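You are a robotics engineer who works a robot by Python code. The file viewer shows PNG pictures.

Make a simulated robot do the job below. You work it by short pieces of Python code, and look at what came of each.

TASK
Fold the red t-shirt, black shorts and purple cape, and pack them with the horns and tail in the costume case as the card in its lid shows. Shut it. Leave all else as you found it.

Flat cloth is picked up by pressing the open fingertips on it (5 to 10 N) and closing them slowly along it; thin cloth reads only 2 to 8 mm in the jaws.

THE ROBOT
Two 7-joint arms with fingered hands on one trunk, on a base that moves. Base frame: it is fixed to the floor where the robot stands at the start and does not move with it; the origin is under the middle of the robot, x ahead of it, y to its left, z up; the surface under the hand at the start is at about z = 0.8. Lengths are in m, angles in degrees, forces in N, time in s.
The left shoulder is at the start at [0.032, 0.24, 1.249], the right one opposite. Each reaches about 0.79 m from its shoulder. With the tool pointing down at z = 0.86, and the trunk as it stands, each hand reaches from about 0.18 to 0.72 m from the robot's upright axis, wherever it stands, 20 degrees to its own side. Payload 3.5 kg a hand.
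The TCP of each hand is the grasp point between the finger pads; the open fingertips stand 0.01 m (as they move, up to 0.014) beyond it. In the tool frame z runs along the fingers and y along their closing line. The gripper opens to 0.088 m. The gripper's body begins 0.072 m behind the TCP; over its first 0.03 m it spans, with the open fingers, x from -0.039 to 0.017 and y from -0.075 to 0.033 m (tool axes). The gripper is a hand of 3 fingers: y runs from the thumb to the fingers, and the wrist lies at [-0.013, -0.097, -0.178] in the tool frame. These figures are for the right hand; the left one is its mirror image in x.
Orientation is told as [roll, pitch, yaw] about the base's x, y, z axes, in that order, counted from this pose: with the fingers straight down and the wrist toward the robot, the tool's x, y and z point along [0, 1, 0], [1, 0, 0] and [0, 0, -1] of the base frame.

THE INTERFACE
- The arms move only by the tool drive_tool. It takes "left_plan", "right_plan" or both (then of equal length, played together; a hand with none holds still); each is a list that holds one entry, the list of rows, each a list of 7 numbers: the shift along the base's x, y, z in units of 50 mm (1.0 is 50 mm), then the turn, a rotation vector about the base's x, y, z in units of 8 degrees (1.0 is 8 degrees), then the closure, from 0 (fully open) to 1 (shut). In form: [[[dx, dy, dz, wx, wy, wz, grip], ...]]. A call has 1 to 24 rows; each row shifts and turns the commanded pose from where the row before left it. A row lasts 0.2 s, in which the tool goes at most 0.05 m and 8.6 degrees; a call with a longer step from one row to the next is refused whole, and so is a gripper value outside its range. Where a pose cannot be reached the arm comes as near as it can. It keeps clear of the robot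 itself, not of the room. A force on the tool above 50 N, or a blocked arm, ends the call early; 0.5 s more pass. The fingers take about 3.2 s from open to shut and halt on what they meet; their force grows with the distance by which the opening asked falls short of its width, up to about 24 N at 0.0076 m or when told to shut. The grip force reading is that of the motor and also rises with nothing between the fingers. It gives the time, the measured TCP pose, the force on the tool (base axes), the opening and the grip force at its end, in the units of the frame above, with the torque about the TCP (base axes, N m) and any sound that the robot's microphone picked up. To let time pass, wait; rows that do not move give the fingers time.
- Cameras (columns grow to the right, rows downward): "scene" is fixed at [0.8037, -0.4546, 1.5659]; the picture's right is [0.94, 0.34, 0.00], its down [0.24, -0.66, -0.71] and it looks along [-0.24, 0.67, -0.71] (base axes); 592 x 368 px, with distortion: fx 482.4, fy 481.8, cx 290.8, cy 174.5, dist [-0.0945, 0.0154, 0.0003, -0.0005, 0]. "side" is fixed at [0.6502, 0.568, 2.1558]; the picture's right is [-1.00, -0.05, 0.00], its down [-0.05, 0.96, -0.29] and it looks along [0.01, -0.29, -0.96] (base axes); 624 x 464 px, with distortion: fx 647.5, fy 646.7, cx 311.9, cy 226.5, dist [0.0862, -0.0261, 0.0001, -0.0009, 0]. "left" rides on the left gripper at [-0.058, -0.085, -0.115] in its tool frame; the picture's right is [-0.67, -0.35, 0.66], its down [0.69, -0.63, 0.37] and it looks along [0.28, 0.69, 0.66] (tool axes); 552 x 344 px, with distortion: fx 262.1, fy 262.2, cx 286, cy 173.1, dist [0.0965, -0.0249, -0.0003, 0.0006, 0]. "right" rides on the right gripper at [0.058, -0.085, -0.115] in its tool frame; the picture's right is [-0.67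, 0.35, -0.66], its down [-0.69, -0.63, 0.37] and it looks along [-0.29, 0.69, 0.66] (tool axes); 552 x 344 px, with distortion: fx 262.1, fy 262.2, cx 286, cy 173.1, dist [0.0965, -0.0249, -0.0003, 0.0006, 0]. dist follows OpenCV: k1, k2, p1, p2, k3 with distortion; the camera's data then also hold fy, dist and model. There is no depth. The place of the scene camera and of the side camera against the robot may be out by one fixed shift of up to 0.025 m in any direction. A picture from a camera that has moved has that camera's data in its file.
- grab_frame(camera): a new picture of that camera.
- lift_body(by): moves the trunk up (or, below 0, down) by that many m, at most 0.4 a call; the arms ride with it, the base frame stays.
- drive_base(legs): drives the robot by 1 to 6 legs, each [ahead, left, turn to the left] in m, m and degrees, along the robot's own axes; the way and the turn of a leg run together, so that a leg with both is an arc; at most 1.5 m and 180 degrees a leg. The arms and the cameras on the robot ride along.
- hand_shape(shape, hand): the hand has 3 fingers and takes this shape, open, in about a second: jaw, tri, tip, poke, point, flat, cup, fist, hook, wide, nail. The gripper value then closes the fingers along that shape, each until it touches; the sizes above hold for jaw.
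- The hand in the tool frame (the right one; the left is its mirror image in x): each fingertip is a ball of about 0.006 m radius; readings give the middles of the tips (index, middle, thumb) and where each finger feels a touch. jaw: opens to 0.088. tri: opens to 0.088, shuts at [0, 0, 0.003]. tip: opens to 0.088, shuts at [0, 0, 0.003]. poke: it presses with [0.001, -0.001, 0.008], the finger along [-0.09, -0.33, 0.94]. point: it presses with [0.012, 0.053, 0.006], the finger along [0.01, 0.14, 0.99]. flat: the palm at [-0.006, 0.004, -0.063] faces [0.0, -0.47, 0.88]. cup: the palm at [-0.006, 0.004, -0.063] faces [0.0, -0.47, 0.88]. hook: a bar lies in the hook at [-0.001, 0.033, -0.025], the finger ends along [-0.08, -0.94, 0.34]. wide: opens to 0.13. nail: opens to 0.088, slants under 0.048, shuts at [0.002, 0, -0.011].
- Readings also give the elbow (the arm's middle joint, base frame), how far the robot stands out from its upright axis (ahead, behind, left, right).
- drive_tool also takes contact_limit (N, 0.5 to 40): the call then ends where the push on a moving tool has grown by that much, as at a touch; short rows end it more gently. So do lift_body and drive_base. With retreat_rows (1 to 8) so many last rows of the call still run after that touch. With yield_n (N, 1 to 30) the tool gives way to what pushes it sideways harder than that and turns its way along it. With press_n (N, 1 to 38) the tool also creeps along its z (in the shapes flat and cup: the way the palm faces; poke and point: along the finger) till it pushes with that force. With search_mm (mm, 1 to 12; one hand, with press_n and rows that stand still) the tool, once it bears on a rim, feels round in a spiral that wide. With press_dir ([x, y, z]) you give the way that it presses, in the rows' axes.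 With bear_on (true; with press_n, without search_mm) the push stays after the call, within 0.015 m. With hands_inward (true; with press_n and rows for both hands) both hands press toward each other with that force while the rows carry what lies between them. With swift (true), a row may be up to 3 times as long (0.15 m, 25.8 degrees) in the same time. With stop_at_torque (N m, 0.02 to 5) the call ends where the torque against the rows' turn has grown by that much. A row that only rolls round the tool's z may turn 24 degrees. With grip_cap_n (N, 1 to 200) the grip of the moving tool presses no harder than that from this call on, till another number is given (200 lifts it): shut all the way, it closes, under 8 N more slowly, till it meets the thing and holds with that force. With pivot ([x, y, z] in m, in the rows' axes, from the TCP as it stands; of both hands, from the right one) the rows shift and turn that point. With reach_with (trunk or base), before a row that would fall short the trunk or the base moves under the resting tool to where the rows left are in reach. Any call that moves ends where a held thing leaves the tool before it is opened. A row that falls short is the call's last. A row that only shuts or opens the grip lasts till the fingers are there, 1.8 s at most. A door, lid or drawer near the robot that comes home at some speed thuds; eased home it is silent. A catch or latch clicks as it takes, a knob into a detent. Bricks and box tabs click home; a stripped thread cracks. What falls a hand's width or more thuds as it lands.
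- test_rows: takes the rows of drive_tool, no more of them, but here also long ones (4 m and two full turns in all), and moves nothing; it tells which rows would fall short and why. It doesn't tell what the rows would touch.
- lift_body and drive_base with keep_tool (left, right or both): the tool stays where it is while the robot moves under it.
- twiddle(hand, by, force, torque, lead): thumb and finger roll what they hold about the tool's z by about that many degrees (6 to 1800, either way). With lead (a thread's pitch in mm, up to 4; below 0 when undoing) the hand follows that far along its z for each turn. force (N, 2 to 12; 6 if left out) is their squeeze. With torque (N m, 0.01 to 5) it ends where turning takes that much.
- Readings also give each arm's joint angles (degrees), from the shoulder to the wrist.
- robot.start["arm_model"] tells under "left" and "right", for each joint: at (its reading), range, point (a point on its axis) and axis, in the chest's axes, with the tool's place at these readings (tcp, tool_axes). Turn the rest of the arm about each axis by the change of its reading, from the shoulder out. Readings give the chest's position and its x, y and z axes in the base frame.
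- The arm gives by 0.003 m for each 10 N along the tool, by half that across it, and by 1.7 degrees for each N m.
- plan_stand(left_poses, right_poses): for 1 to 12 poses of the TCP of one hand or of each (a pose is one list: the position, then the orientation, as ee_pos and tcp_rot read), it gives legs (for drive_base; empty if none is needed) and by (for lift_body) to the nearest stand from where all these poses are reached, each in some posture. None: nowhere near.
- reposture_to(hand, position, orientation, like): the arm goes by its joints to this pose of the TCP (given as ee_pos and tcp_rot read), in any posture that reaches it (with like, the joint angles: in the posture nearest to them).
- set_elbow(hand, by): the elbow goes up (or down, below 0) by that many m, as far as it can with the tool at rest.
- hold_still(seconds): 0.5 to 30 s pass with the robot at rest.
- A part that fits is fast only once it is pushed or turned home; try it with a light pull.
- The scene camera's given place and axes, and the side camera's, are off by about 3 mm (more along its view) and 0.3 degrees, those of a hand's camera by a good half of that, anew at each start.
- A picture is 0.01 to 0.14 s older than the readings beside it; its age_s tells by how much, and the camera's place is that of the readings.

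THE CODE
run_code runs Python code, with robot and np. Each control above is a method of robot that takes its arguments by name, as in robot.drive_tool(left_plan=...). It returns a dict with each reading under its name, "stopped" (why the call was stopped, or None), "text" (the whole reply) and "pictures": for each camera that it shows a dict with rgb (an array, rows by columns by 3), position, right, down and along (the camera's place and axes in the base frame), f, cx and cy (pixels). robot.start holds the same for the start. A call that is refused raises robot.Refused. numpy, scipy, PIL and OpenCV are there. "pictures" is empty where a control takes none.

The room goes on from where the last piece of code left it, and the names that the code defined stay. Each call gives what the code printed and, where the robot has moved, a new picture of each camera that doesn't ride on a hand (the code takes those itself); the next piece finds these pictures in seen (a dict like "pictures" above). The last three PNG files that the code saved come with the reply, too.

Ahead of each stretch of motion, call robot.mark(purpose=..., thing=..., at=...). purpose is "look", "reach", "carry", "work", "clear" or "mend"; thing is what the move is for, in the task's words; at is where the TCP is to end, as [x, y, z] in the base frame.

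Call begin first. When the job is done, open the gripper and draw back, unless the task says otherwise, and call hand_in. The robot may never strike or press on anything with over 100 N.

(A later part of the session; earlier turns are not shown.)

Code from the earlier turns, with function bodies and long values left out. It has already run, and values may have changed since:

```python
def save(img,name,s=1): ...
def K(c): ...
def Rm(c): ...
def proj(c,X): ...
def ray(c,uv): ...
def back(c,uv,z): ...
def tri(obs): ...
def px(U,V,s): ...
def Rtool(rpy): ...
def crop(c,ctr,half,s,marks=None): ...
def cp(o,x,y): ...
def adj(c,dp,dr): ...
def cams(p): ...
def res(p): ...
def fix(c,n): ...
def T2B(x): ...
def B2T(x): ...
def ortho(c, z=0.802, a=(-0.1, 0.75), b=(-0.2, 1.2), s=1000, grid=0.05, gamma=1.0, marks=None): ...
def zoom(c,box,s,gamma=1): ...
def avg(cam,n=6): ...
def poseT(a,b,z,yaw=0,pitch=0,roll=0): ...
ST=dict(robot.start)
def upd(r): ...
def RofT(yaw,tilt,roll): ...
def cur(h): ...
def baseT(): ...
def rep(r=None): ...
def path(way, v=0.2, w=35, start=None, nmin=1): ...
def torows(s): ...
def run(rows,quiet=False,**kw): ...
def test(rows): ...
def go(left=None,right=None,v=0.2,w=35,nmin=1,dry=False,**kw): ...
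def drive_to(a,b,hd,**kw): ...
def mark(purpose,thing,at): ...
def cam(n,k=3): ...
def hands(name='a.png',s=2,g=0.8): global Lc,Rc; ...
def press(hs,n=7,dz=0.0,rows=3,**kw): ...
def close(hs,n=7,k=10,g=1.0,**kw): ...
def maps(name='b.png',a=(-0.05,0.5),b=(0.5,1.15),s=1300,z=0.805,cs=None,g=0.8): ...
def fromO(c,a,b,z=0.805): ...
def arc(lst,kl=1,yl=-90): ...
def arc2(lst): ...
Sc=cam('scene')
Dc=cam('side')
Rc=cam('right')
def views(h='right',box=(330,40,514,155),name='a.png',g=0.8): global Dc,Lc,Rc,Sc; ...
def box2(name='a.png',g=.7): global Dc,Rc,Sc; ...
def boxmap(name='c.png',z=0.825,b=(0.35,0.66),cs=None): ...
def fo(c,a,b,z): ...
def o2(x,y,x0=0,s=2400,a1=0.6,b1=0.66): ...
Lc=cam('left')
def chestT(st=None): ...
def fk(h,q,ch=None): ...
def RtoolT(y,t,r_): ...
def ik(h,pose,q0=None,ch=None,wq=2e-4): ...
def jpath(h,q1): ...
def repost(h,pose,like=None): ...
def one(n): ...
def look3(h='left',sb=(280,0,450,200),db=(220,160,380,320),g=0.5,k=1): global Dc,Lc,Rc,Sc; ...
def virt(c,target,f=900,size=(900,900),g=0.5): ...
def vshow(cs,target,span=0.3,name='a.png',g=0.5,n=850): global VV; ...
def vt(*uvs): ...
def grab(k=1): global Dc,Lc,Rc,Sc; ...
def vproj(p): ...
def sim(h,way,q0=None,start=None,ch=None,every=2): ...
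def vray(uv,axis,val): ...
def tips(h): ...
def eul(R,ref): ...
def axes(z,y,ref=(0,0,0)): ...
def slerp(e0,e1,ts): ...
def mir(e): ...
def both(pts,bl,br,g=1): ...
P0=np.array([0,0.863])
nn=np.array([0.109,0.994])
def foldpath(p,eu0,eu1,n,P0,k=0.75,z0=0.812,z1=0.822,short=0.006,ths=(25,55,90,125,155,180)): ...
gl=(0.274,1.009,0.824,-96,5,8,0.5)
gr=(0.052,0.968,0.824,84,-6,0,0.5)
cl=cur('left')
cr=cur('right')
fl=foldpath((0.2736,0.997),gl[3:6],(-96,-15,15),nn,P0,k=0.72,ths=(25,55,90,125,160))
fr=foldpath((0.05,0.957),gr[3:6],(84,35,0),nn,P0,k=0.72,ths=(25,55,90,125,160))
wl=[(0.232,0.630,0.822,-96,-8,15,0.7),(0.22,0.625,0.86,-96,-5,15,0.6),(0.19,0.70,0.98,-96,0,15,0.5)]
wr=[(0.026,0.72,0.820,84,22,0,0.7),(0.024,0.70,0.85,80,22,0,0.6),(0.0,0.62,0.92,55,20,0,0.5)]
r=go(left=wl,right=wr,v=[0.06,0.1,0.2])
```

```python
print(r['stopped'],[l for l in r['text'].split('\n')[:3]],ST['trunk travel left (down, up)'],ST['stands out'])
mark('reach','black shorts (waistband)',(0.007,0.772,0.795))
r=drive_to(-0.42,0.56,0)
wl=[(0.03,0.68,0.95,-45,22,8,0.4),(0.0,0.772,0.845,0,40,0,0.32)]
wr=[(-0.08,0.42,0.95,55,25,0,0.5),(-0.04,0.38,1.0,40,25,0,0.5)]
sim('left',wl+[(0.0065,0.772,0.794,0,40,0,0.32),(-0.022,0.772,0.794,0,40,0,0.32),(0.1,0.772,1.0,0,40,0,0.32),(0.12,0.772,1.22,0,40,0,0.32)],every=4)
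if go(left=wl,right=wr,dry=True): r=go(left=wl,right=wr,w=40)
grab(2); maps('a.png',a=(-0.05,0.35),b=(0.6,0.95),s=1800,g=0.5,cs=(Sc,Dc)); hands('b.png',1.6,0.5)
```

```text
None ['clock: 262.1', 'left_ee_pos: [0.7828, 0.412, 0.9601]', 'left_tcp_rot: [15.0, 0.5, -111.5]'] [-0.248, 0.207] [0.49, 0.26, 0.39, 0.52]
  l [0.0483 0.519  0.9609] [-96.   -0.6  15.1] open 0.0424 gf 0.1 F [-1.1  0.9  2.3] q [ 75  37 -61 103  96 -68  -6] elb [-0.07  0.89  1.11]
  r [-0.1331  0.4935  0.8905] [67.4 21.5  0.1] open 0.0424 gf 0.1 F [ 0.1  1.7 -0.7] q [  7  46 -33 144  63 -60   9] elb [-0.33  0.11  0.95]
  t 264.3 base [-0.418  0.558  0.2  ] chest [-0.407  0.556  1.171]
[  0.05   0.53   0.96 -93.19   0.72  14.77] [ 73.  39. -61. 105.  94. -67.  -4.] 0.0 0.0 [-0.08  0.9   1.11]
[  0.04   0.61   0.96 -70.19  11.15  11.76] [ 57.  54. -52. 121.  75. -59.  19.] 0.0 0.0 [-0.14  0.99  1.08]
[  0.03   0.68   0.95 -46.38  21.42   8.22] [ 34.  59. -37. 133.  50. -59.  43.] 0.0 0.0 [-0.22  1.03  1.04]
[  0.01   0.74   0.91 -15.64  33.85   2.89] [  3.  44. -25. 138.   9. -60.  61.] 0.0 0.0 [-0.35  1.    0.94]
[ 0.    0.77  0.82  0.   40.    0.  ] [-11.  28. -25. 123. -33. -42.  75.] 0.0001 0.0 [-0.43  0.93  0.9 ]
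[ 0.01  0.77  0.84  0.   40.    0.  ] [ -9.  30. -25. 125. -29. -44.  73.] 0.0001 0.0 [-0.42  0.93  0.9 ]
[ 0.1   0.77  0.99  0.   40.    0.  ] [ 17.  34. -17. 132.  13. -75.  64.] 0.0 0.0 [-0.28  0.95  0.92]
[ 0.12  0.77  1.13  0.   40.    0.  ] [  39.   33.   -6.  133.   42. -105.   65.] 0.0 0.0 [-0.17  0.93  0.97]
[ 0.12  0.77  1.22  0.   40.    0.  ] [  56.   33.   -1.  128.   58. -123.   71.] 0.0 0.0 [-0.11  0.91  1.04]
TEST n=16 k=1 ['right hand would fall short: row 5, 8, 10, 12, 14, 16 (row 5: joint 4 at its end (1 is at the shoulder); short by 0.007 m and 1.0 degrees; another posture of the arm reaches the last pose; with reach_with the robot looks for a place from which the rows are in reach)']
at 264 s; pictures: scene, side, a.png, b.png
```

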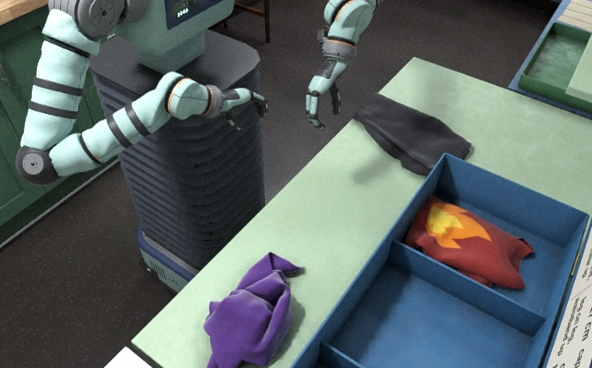

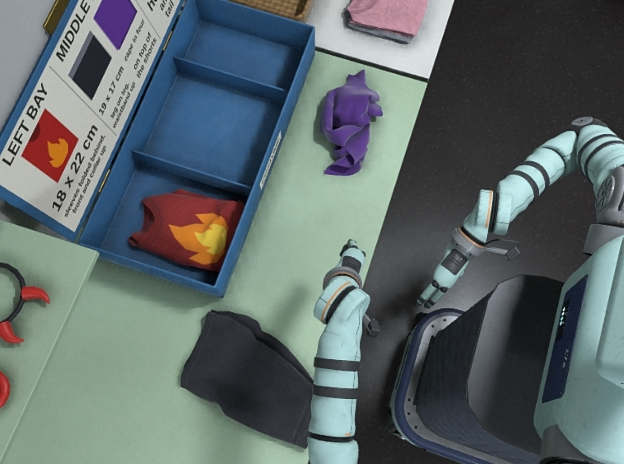

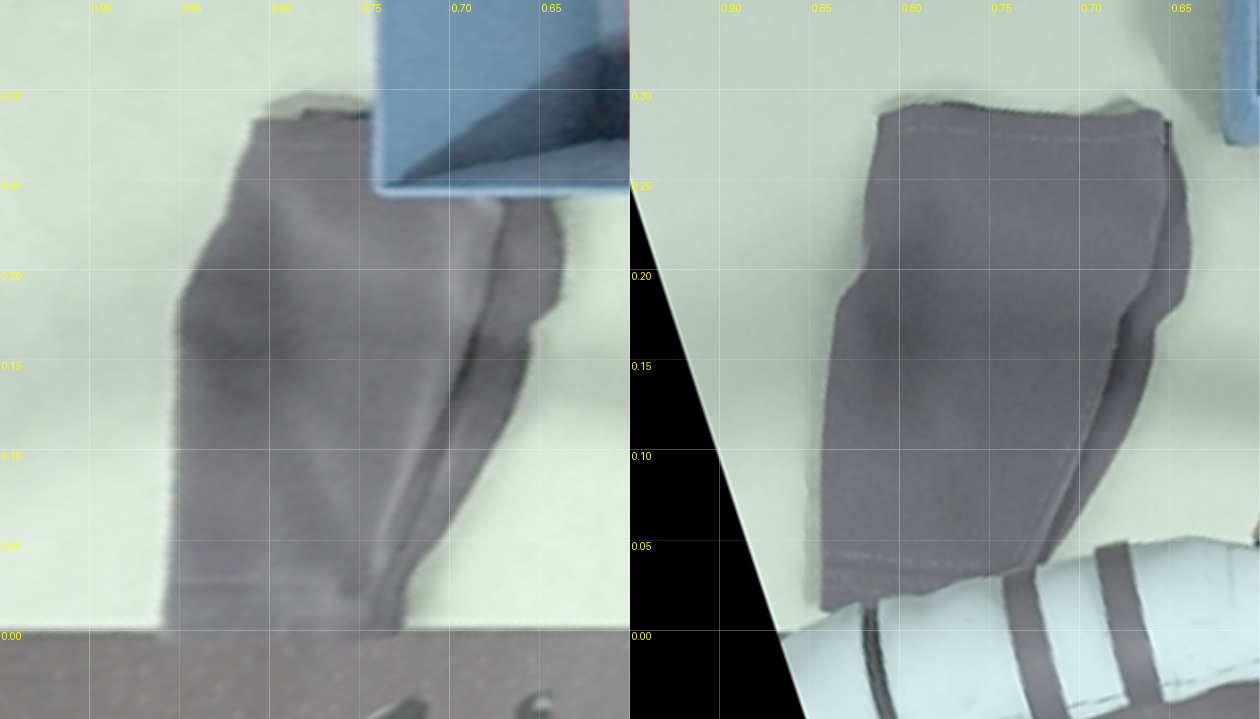

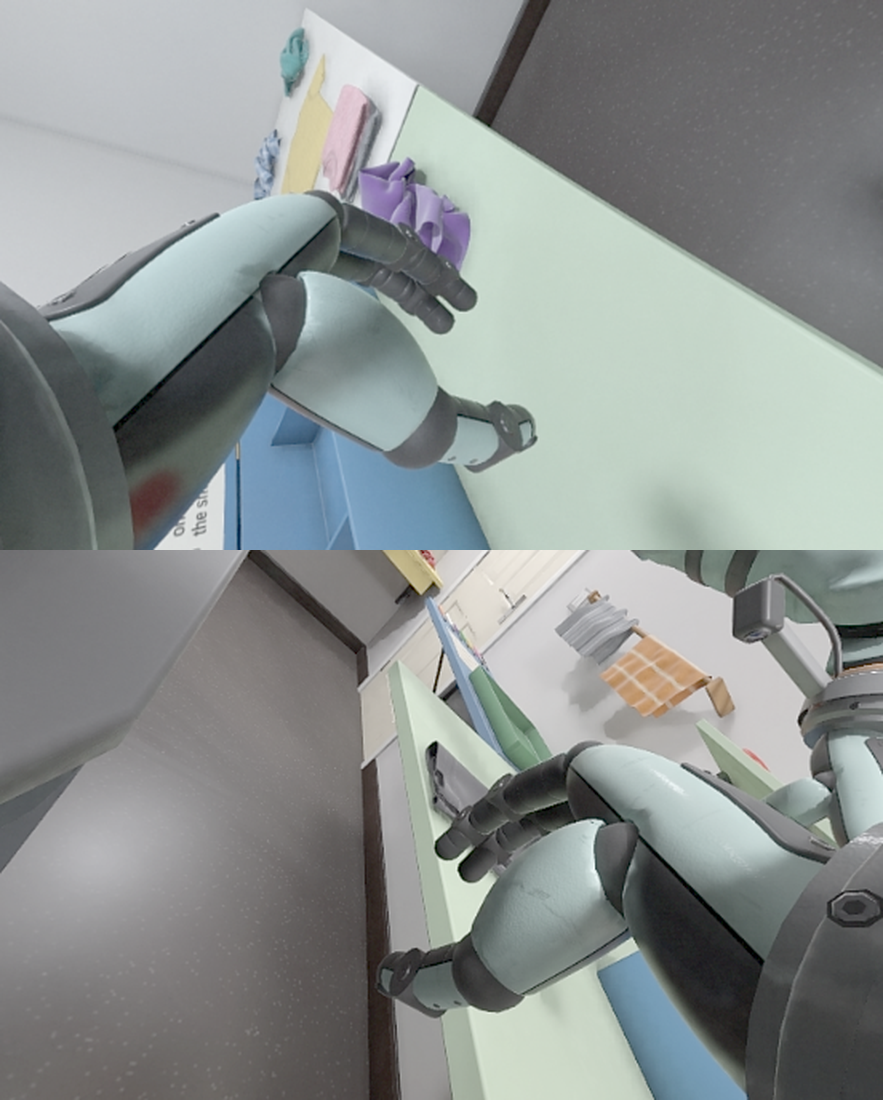

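```python
wr=[(-0.04,0.45,0.94,55,22,0,0.5),(0.02,0.40,1.03,40,22,0,0.5)]
if go(left=wl,right=wr,dry=True): r=go(left=wl,right=wr,w=40)
grab(2); vshow([Lc,Sc,Dc,Rc],(0.01,0.78,0.81),0.22,n=700,g=0.5)
```

```text
TEST n=16 k=1 ['every row is in reach']
  l [0.0016 0.7724 0.845 ] [-0.2 39.9  0.2] open 0.0597 gf 0.1 F [-0.1  0.7  1.9] q [-10  32 -26 128 -28 -48  74] elb [-0.43  0.95  0.91]
  r [0.0212 0.4003 1.0296] [40.  21.9  0.3] open 0.0429 gf 0.0 F [-0.6  0.8 -0.9] q [ 29  58 -12 137  77 -74  42] elb [-0.24  0.08  1.03]
  t 268.1 base [-0.418  0.558  0.2  ] chest [-0.406  0.558  1.171]
at 268 s; pictures: scene, side, a.png
```

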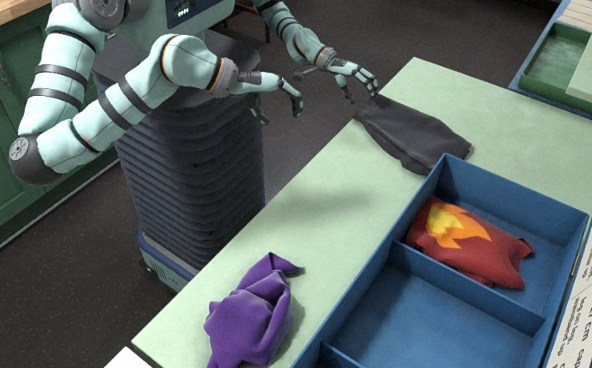

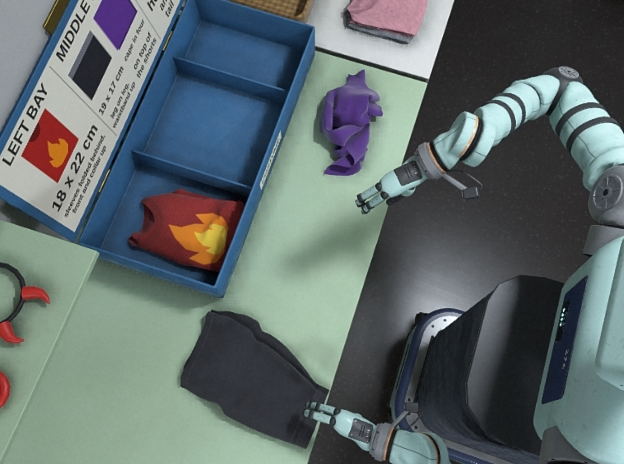

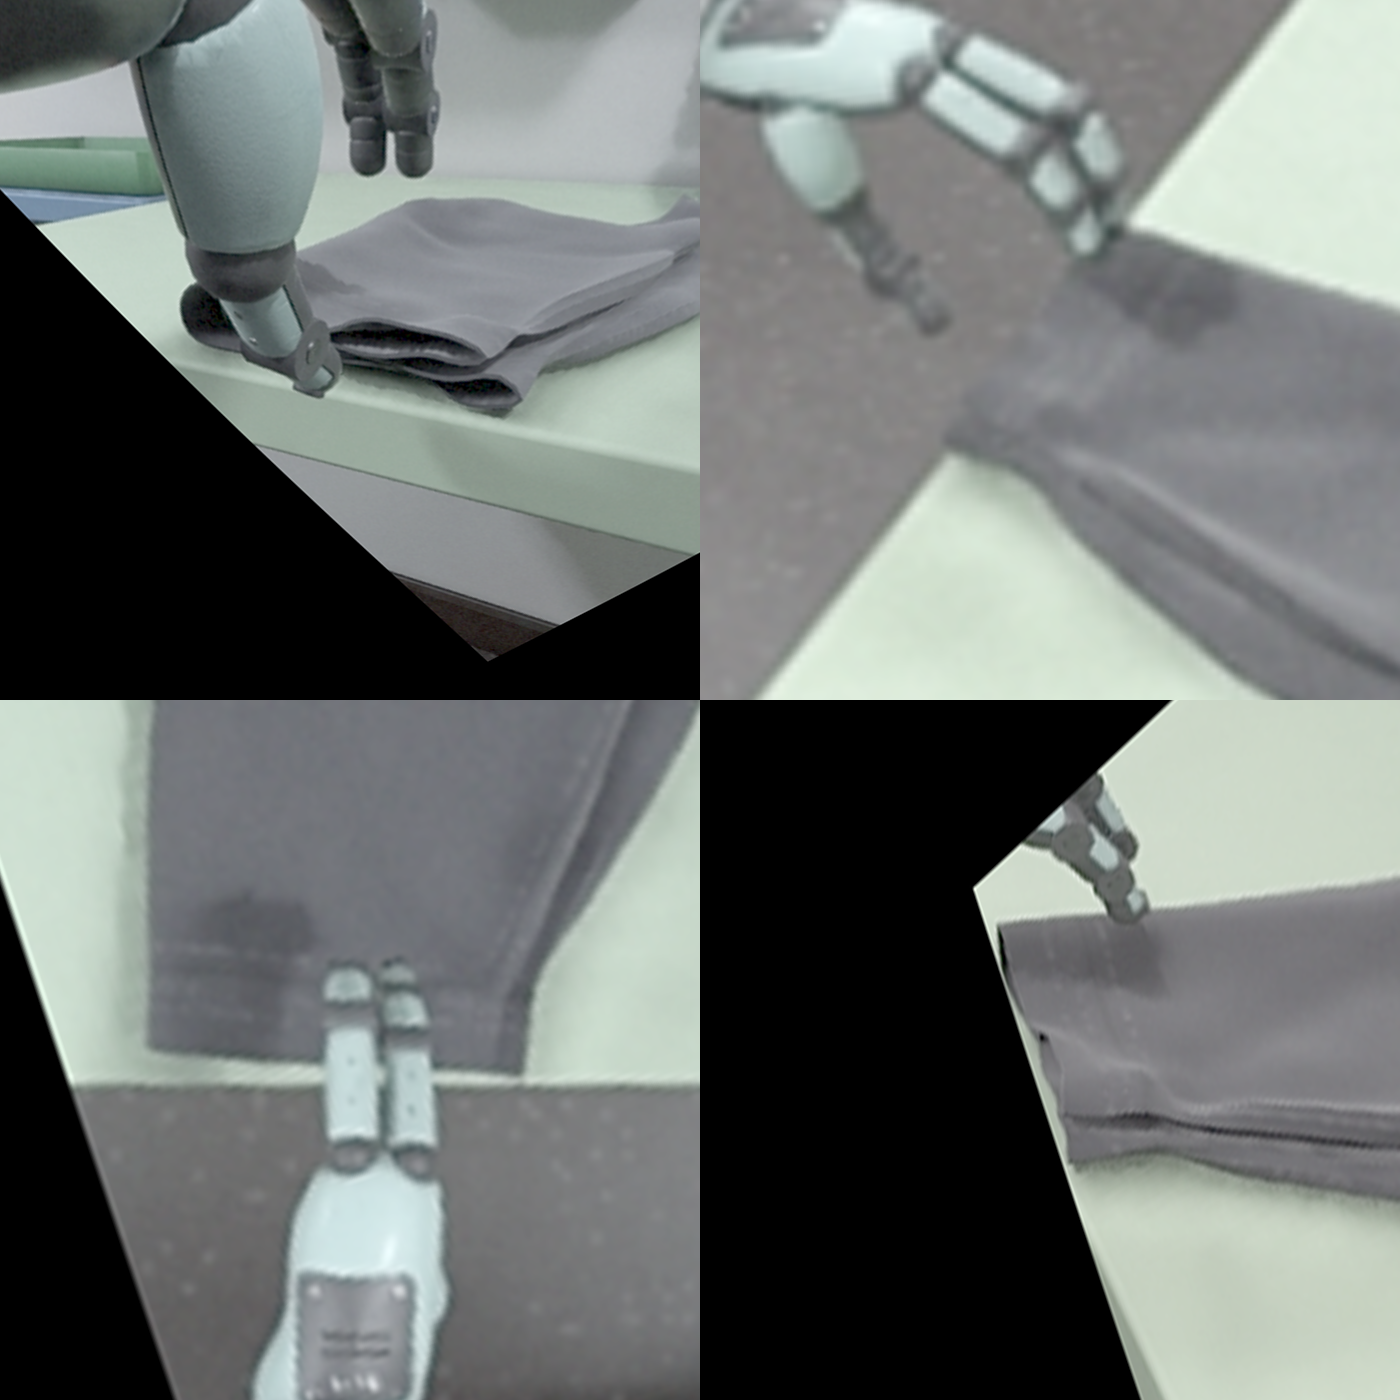

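```python
r=go(left=[(0.0065,0.772,0.797,0,40,0,0.32)],v=0.08,quiet=True)
r=press(['left'],3,0.003,press_dir=[0,0,-1])
c=cur('left')
r=go(left=[(c[0]-0.027,c[1],c[2],0,40,0,0.32)],v=0.04,press_n=2.5,press_dir=[0,0,-1])
grab(1); vshow([Lc,Sc,Dc,Rc],(0.0,0.78,0.81),0.22,n=700,g=0.5)
```

```text
l [0.0059 0.7723 0.7947] [ 0.1 40.2 -0.2] open 0.0599 gf 0.0 F [0.2 0.7 1.8] q [-10  28 -26 118 -41 -38  82] elb [-0.43  0.93  0.9 ]
  r [0.0211 0.4002 1.0297] [40.  21.9  0.3] open 0.0429 gf 0.0 F [-0.4  0.9 -0.8] q [ 29  58 -12 137  77 -74  42] elb [-0.24  0.08  1.03]
  t 270.4 base [-0.418  0.558  0.2  ] chest [-0.407  0.557  1.171]
  l [-0.021   0.7725  0.7945] [ 0.1 39.9  0.3] open 0.0602 gf 0.0 F [1.9 0.3 1.3] q [-15  27 -26 121 -45 -38  82] elb [-0.46  0.92  0.91]
  r [0.0212 0.4    1.0296] [40.  21.9  0.3] open 0.0429 gf 0.0 F [-0.6  1.  -1. ] q [ 29  58 -12 137  77 -74  42] elb [-0.24  0.08  1.03]
  t 271.9 base [-0.418  0.558  0.2  ] chest [-0.407  0.557  1.171]
at 272 s; pictures: scene, side, a.png
```

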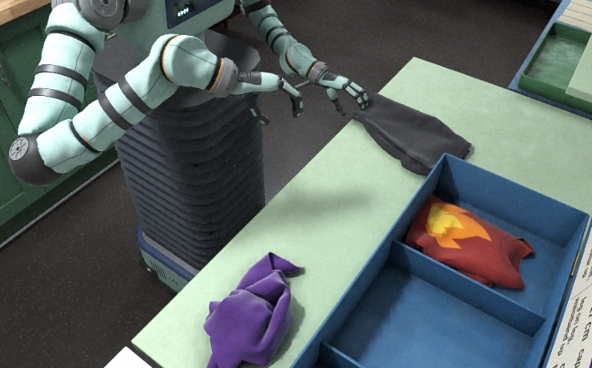

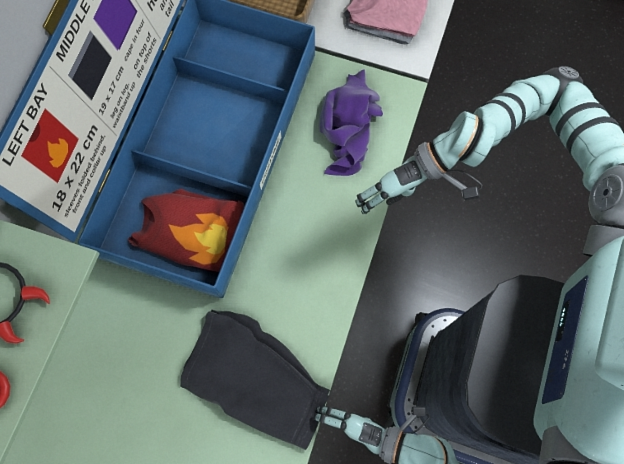

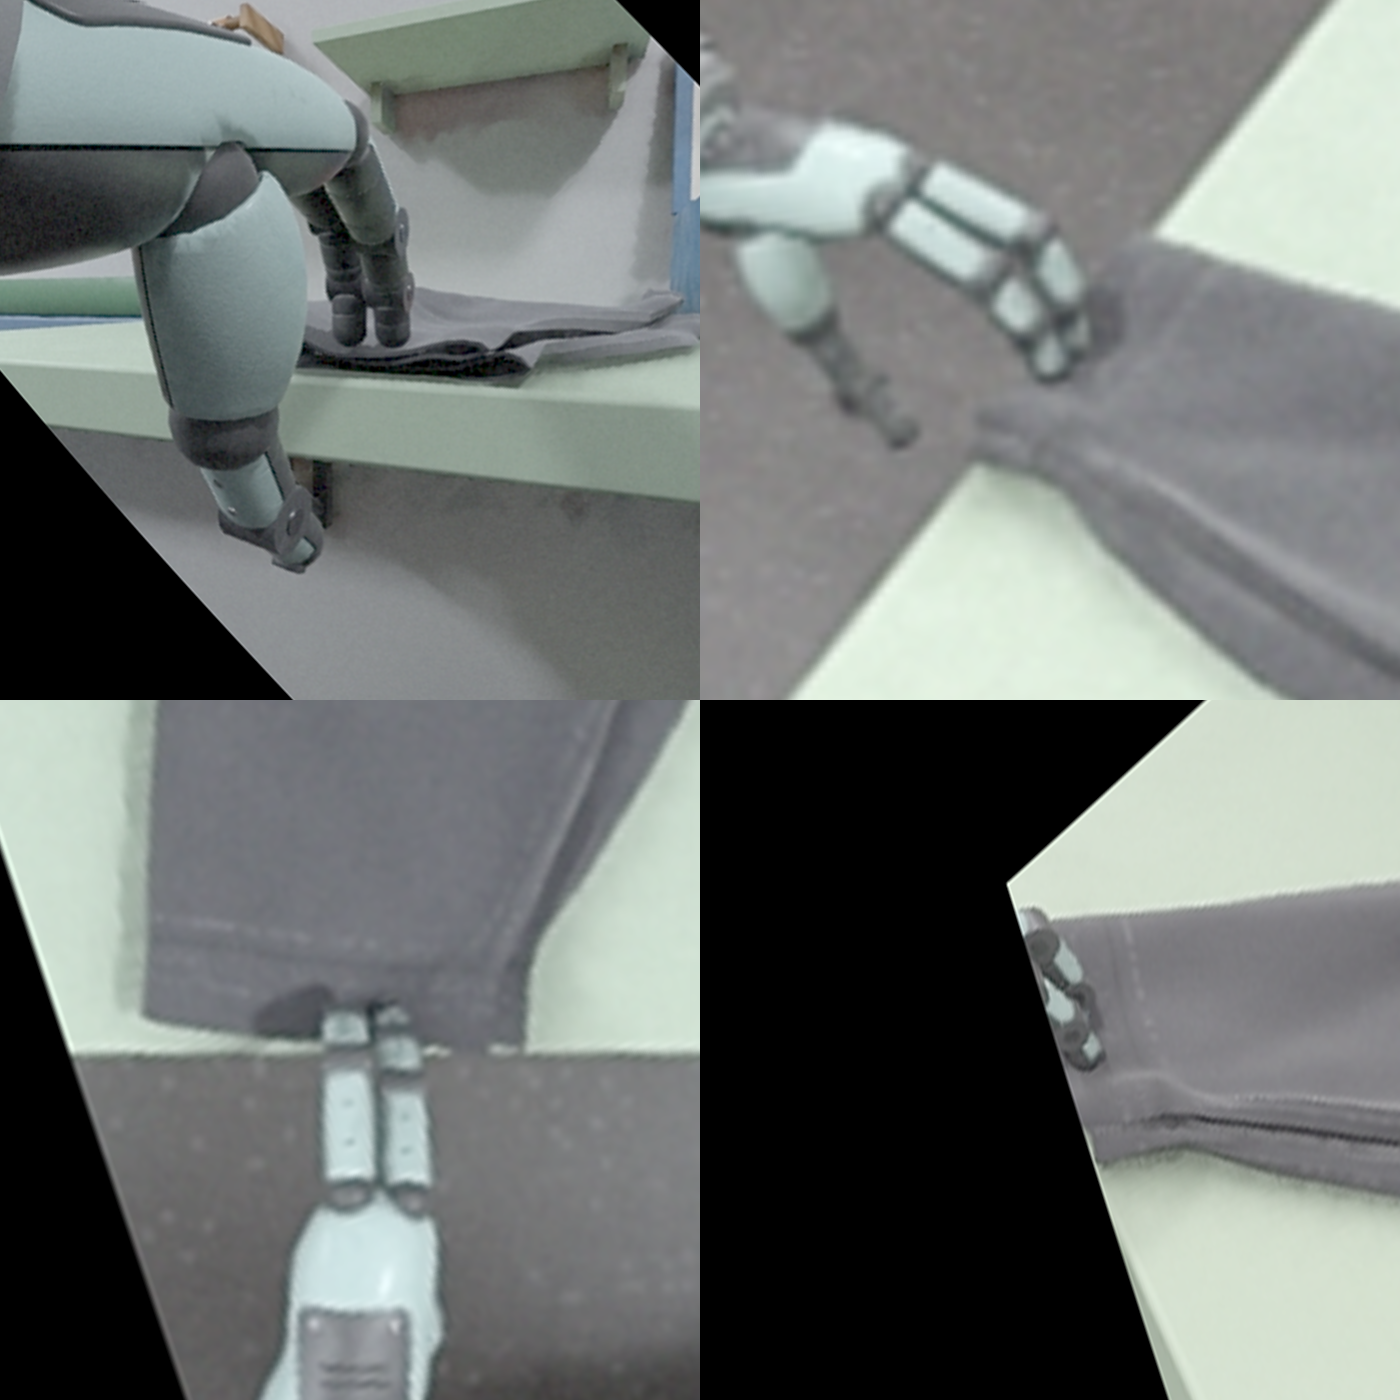

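```python
mark('mend','black shorts (waistband)',(-0.02,0.772,0.79))
r=go(left=[(-0.012,0.772,0.808,0,40,0,0.32),(0.006,0.772,0.808,0,40,0,0.32),(0.009,0.772,0.792,0,40,0,0.32)],v=0.08,quiet=True)
r=press(['left'],6,0.004,press_dir=[0,0,-1])
c=cur('left')
r=go(left=[(c[0]-0.028,c[1],c[2],0,40,0,0.32)],v=0.035,press_n=5,press_dir=[0,0,-1])
print(ST['left_fingertips'])
grab(1); vshow([Lc,Sc,Dc,Rc],(0.0,0.78,0.81),0.22,n=700,g=0.5)
```

```text
l [0.0087 0.7721 0.7886] [-0.1 40.4 -0.2] open 0.061 gf 0.0 F [-1.3  0.8  5.7] q [-10  26 -25 116 -43 -36  81] elb [-0.43  0.92  0.9 ]
  r [0.0211 0.4001 1.0291] [40.  21.9  0.3] open 0.0429 gf 0.1 F [-0.4  0.7 -0.7] q [ 29  58 -12 137  77 -74  42] elb [-0.24  0.08  1.03]
  t 275.2 base [-0.418  0.558  0.2  ] chest [-0.407  0.557  1.171]
  l [-0.0185  0.7722  0.7893] [ 0.2 39.9  0.1] open 0.0616 gf 0.0 F [1.3 0.1 7.7] q [-16  26 -25 119 -46 -36  81] elb [-0.46  0.92  0.9 ]
  r [0.0212 0.4    1.029 ] [40.  21.9  0.3] open 0.0429 gf 0.0 F [-0.5  0.7 -0.7] q [ 29  58 -12 137  77 -74  42] elb [-0.24  0.08  1.03]
  t 276.7 base [-0.418  0.558  0.2  ] chest [-0.407  0.557  1.171]
[[-0.0053, 0.0359, 0.0039], [0.0095, 0.0361, 0.004], [0.0004, -0.0368, 0.0029]]
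at 277 s; pictures: scene, side, a.png
```

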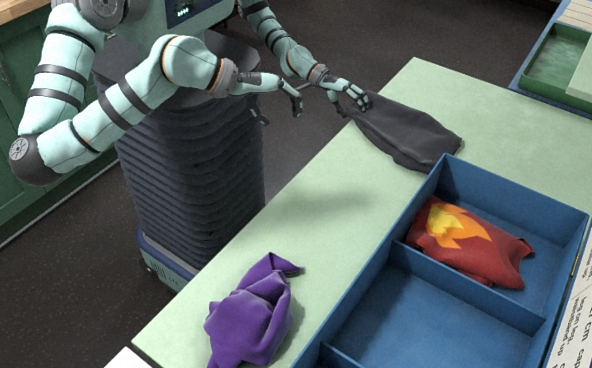

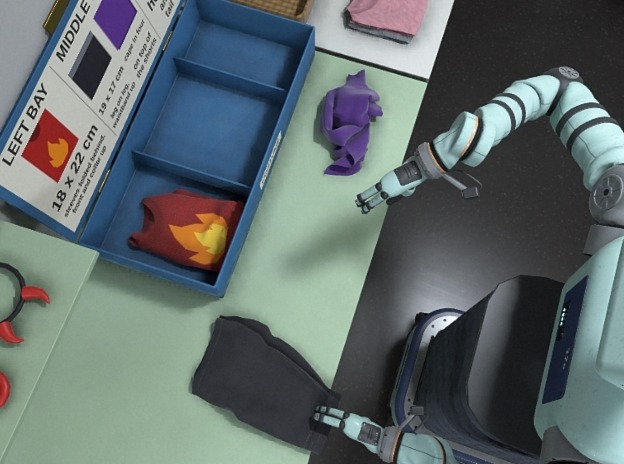

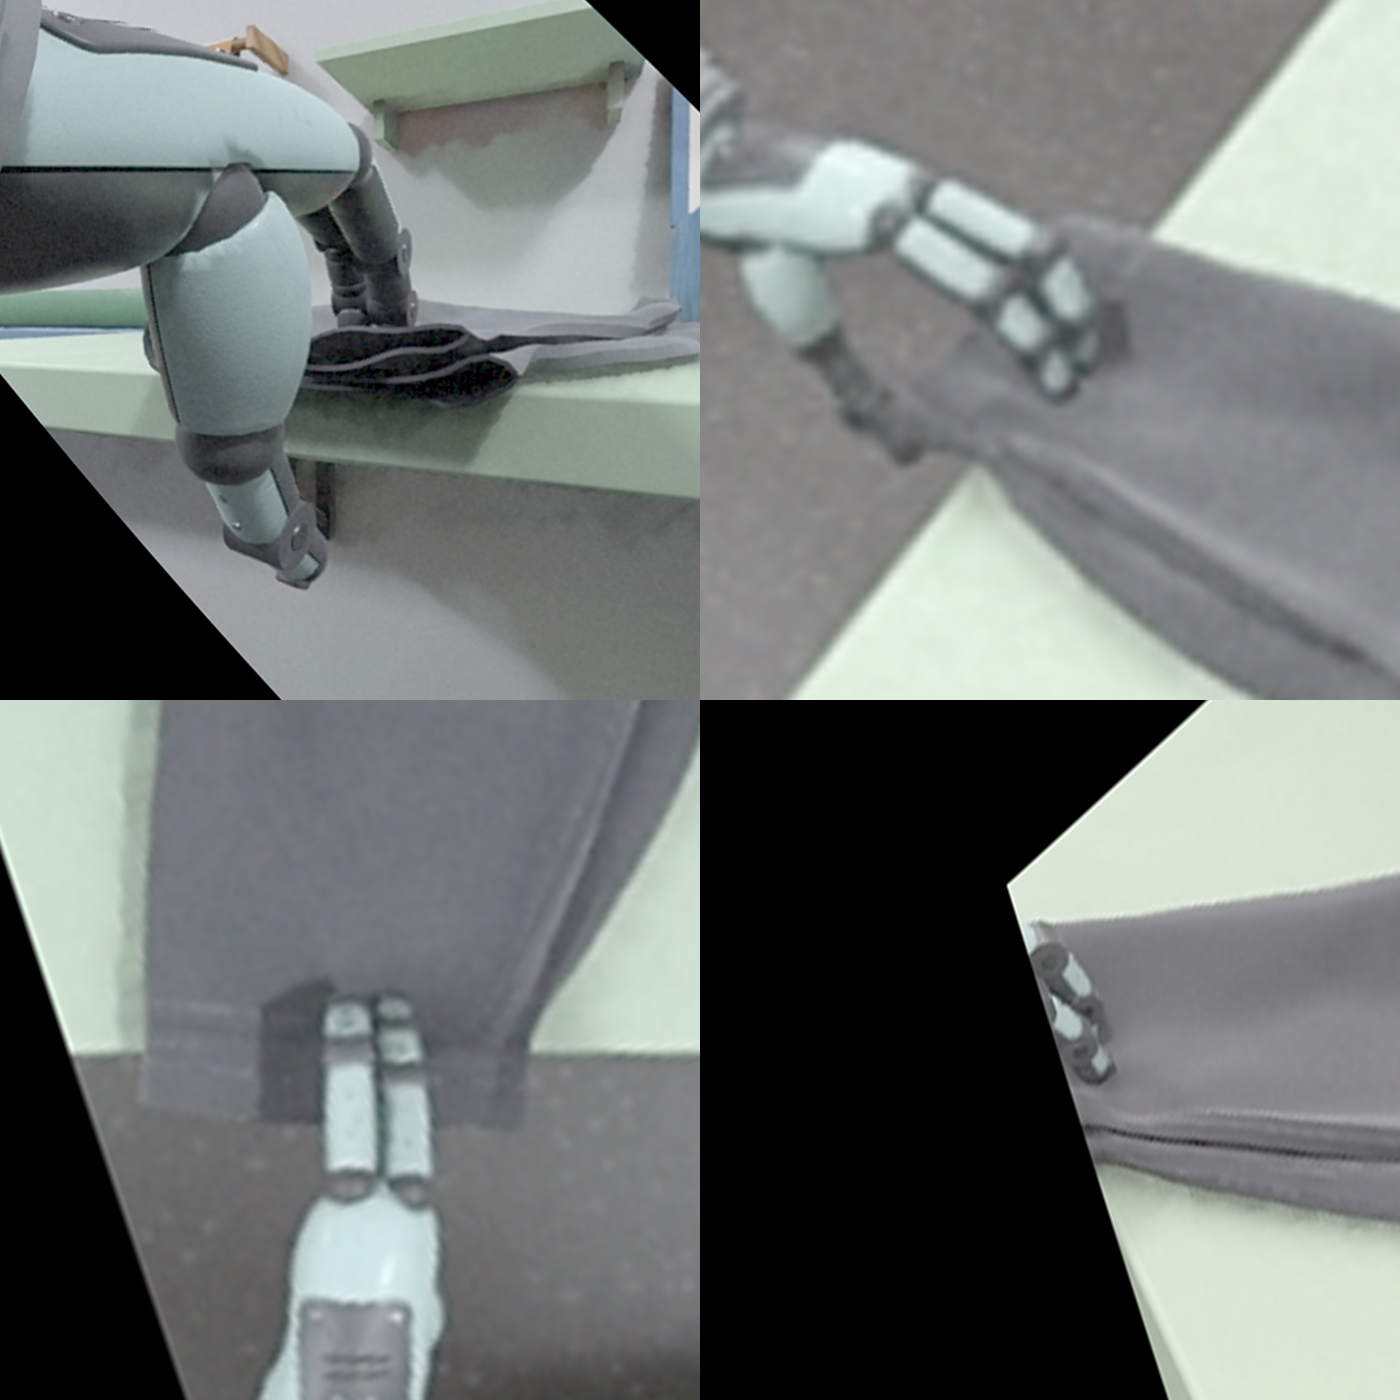

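```python
r=go(left=[(-0.008,0.772,0.8055,0,40,0,0.92)],nmin=12,quiet=True)
r=close(['left'],0,2)
mark('carry','black shorts',(0.45,0.275,0.84))
r=go(left=[(0.0,0.772,0.85,0,40,0,1),(0.02,0.772,0.90,0,36,0,1)],v=0.1)
grab(1); vshow([Lc,Sc,Dc,Rc],(0.06,0.77,0.86),0.32,n=700,g=0.5)
```

```text
l [-0.0087  0.7715  0.8057] [-0.3 39.9  0.1] open 0.0119 gf 24.5 F [1.7 1.  5. ] q [-13  27 -26 122 -39 -39  77] elb [-0.45  0.92  0.9 ]
  r [0.021  0.4002 1.0293] [40.  21.9  0.3] open 0.0429 gf 0.0 F [-0.7  0.6 -0.5] q [ 29  58 -12 137  77 -74  42] elb [-0.24  0.08  1.03]
  t 280.6 base [-0.418  0.558  0.2  ] chest [-0.407  0.557  1.171]
  l [0.0201 0.7721 0.8988] [ 0.1 35.8  0.1] open 0.0078 gf 23.7 F [ 0.6 -0.4  1.3] q [ -2  33 -22 136  -3 -65  65] elb [-0.38  0.95  0.91]
  r [0.0214 0.4004 1.0292] [40.  21.9  0.3] open 0.0429 gf 0.1 F [-0.7  0.5 -0.2] q [ 29  58 -12 137  77 -74  42] elb [-0.24  0.08  1.03]
  t 282.2 base [-0.418  0.558  0.2  ] chest [-0.406  0.558  1.171]
at 282 s; pictures: scene, side, a.png
```

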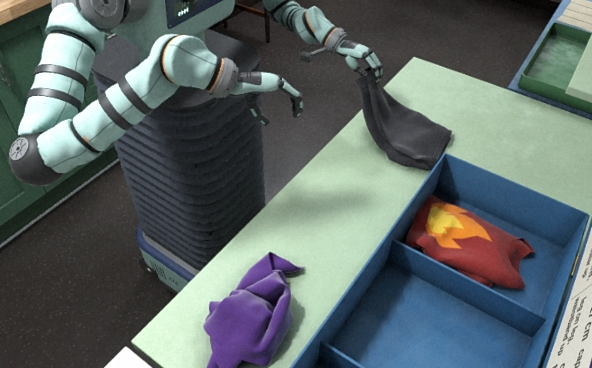

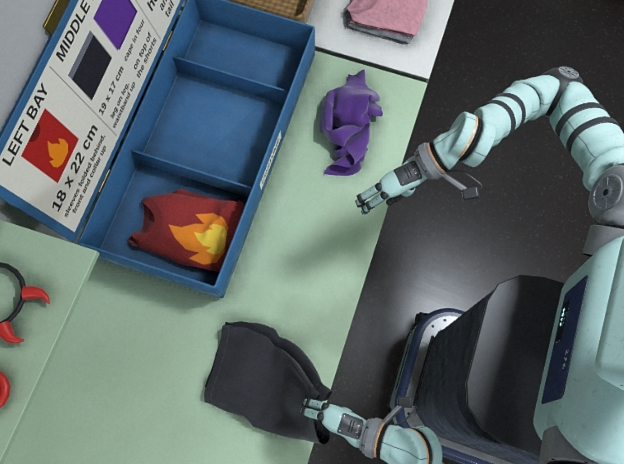

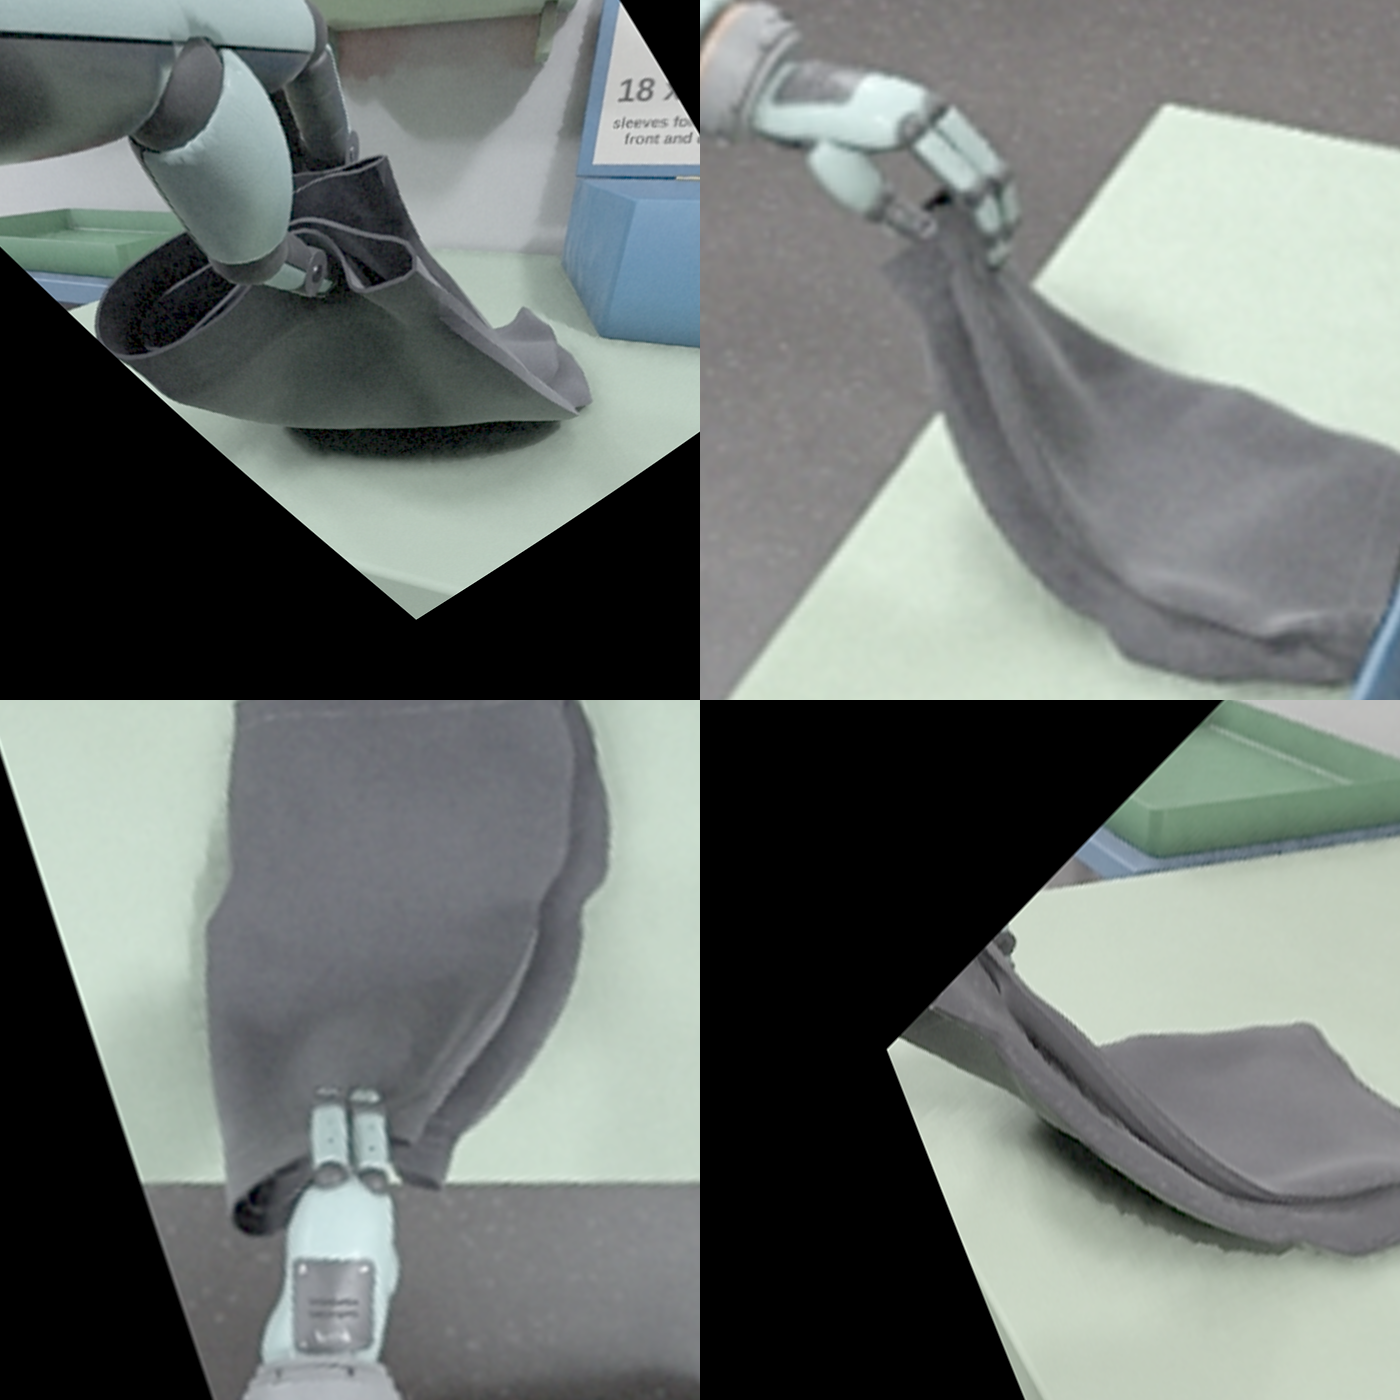

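```python
wl=[(0.08,0.772,1.0,0,33,0,1),(0.14,0.772,1.10,0,30,0,1),(0.15,0.772,1.215,0,32,0,1)]
sim('left',wl,every=4)
if go(left=wl,dry=True):
    r=go(left=wl,v=0.14)
grab(1); vshow([Lc,Sc,Dc,Rc],(0.15,0.76,1.05),0.42,n=700,g=0.5)
```

```text
[ 0.03  0.77  0.92  0.08 35.35  0.08] [  1.  33. -21. 136.   2. -69.  64.] 0.0 0.0 [-0.36  0.95  0.91]
[ 0.11  0.77  1.05  0.   31.17  0.  ] [  32.   31.   -9.  131.   40. -102.   64.] 0.0 0.0 [-0.2   0.93  0.95]
[ 0.15  0.77  1.19  0.   31.33  0.  ] [  58.   31.   -2.  119.   61. -125.   70.] 0.0 0.0 [-0.1   0.9   1.04]
[ 0.15  0.77  1.22  0.   32.    0.  ] [  62.   31.   -1.  118.   63. -127.   70.] 0.0 0.0 [-0.09  0.9   1.06]
TEST n=10 k=1 ['every row is in reach']
  l [0.1506 0.7714 1.2142] [ 0.3 32.1 -0.4] open 0.0076 gf 24.0 F [-0.6 -0.3  0.1] q [  62   29    0  119   63 -129   70] elb [-0.09  0.89  1.05]
  r [0.0213 0.4003 1.0292] [40.  21.9  0.3] open 0.0429 gf 0.1 F [-0.8  0.8 -0.2] q [ 29  58 -12 137  77 -74  42] elb [-0.24  0.08  1.03]
  t 285.6 base [-0.418  0.558  0.2  ] chest [-0.405  0.557  1.171]
at 286 s; pictures: scene, side, a.png
```

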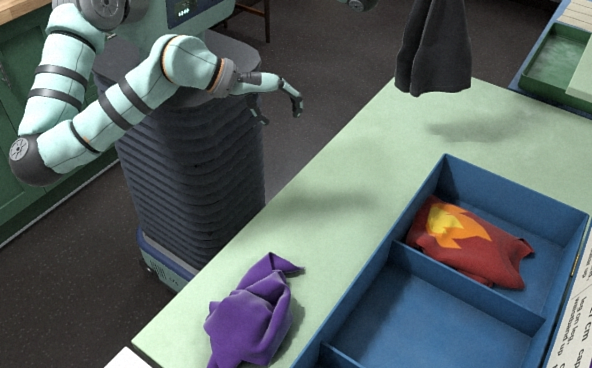

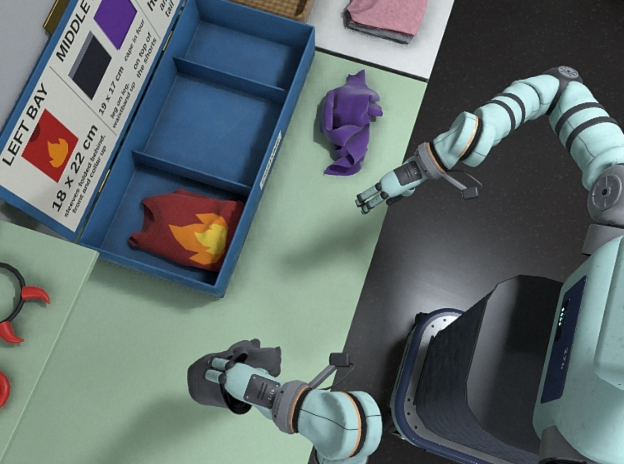

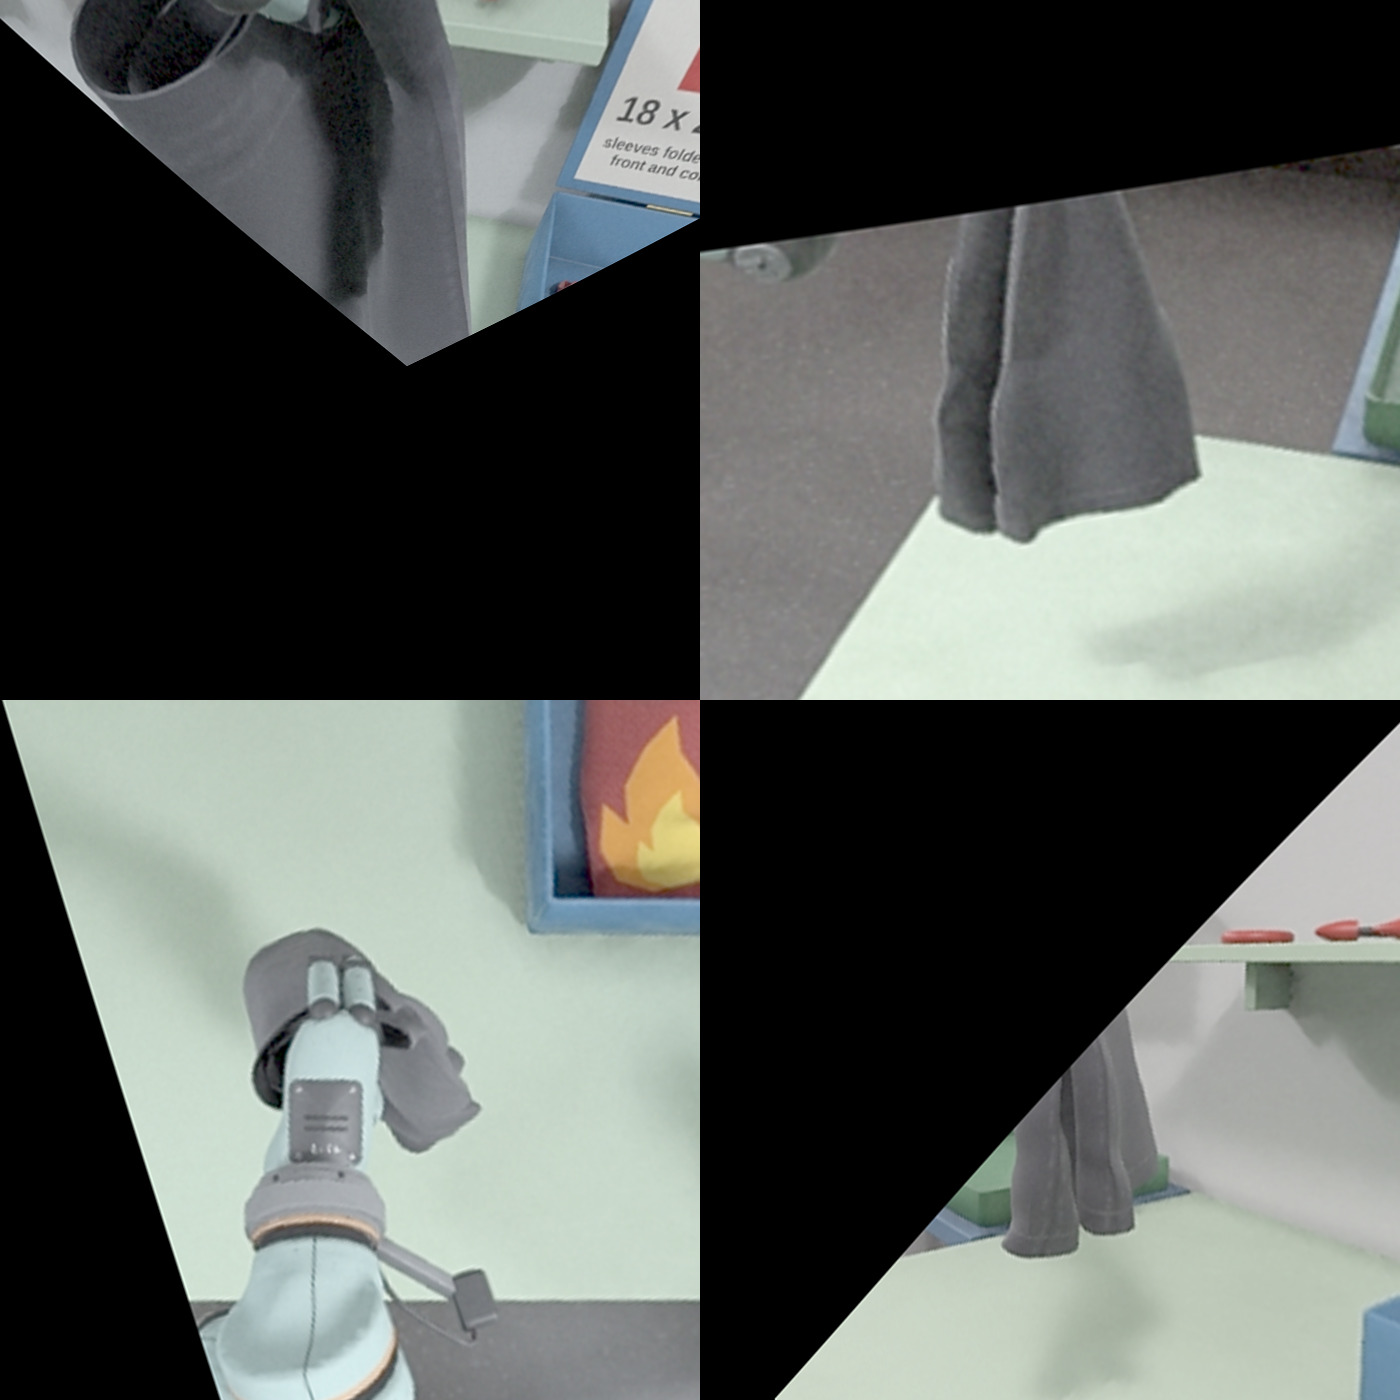

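```python
r=drive_to(-0.272,0.06,0)
b0=0.29
P1=[(0.38,b0,1.17,0,22,0,1),(0.44,b0,1.09,0,22,0,1),(0.42,b0,1.04,0,22,0,1),(0.33,b0,0.965,0,25,0,1),(0.36,b0,0.955,0,18,0,1),(0.43,b0,0.90,0,12,0,1),(0.455,b0,0.845,0,10,0,1)]
sim('left',P1,every=3); go(left=P1,dry=True)
grab(1); vshow([Lc,Sc,Dc,Rc],(0.3,0.27,1.03),0.45,n=700,g=0.5)
```

```text
l [0.2929 0.2701 1.2141] [ 0.3 32.1 -0.4] open 0.0076 gf 24.0 F [ 1.3 -1.1  1.6] q [  62   29    0  119   63 -129   70] elb [0.05 0.39 1.05]
  r [ 0.1638 -0.1014  1.0288] [40.  21.9  0.4] open 0.0429 gf 0.1 F [-0.4  0.5 -0.8] q [ 29  58 -12 137  77 -74  42] elb [-0.1  -0.42  1.03]
  t 292.3 base [-0.27   0.058  0.2  ] chest [-0.263  0.056  1.171]
[ 0.31  0.28  1.21  0.22 29.3  -0.29] [  63.   30.    0.  113.   62. -125.   67.] 0.0 0.0 [0.06 0.39 1.06]
[ 0.4   0.29  1.15  0.   22.    0.  ] [  66.   31.   -5.   87.   53. -102.   51.] 0.0001 0.0 [0.06 0.39 1.08]
[ 0.43  0.29  1.05  0.   22.    0.  ] [ 57.  30. -10.  83.  42. -84.  46.] 0.0 0.0 [0.04 0.39 1.03]
[ 0.33  0.29  0.97  0.   24.85  0.  ] [ 34.  30. -11. 108.  34. -82.  52.] 0.0 0.0 [-0.05  0.42  0.95]
[ 0.41  0.29  0.92  0.   13.63  0.  ] [ 48.  27. -14.  79.  39. -76.  44.] 0.0001 0.0 [0.01 0.39 0.99]
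[ 0.46  0.29  0.84  0.   10.    0.  ] [ 58.  22. -19.  46.  36. -54.  32.] 0.0001 0.0 [0.05 0.35 1.02]
TEST n=16 k=1 ['every row is in reach']
at 293 s; pictures: scene, side, a.png
```

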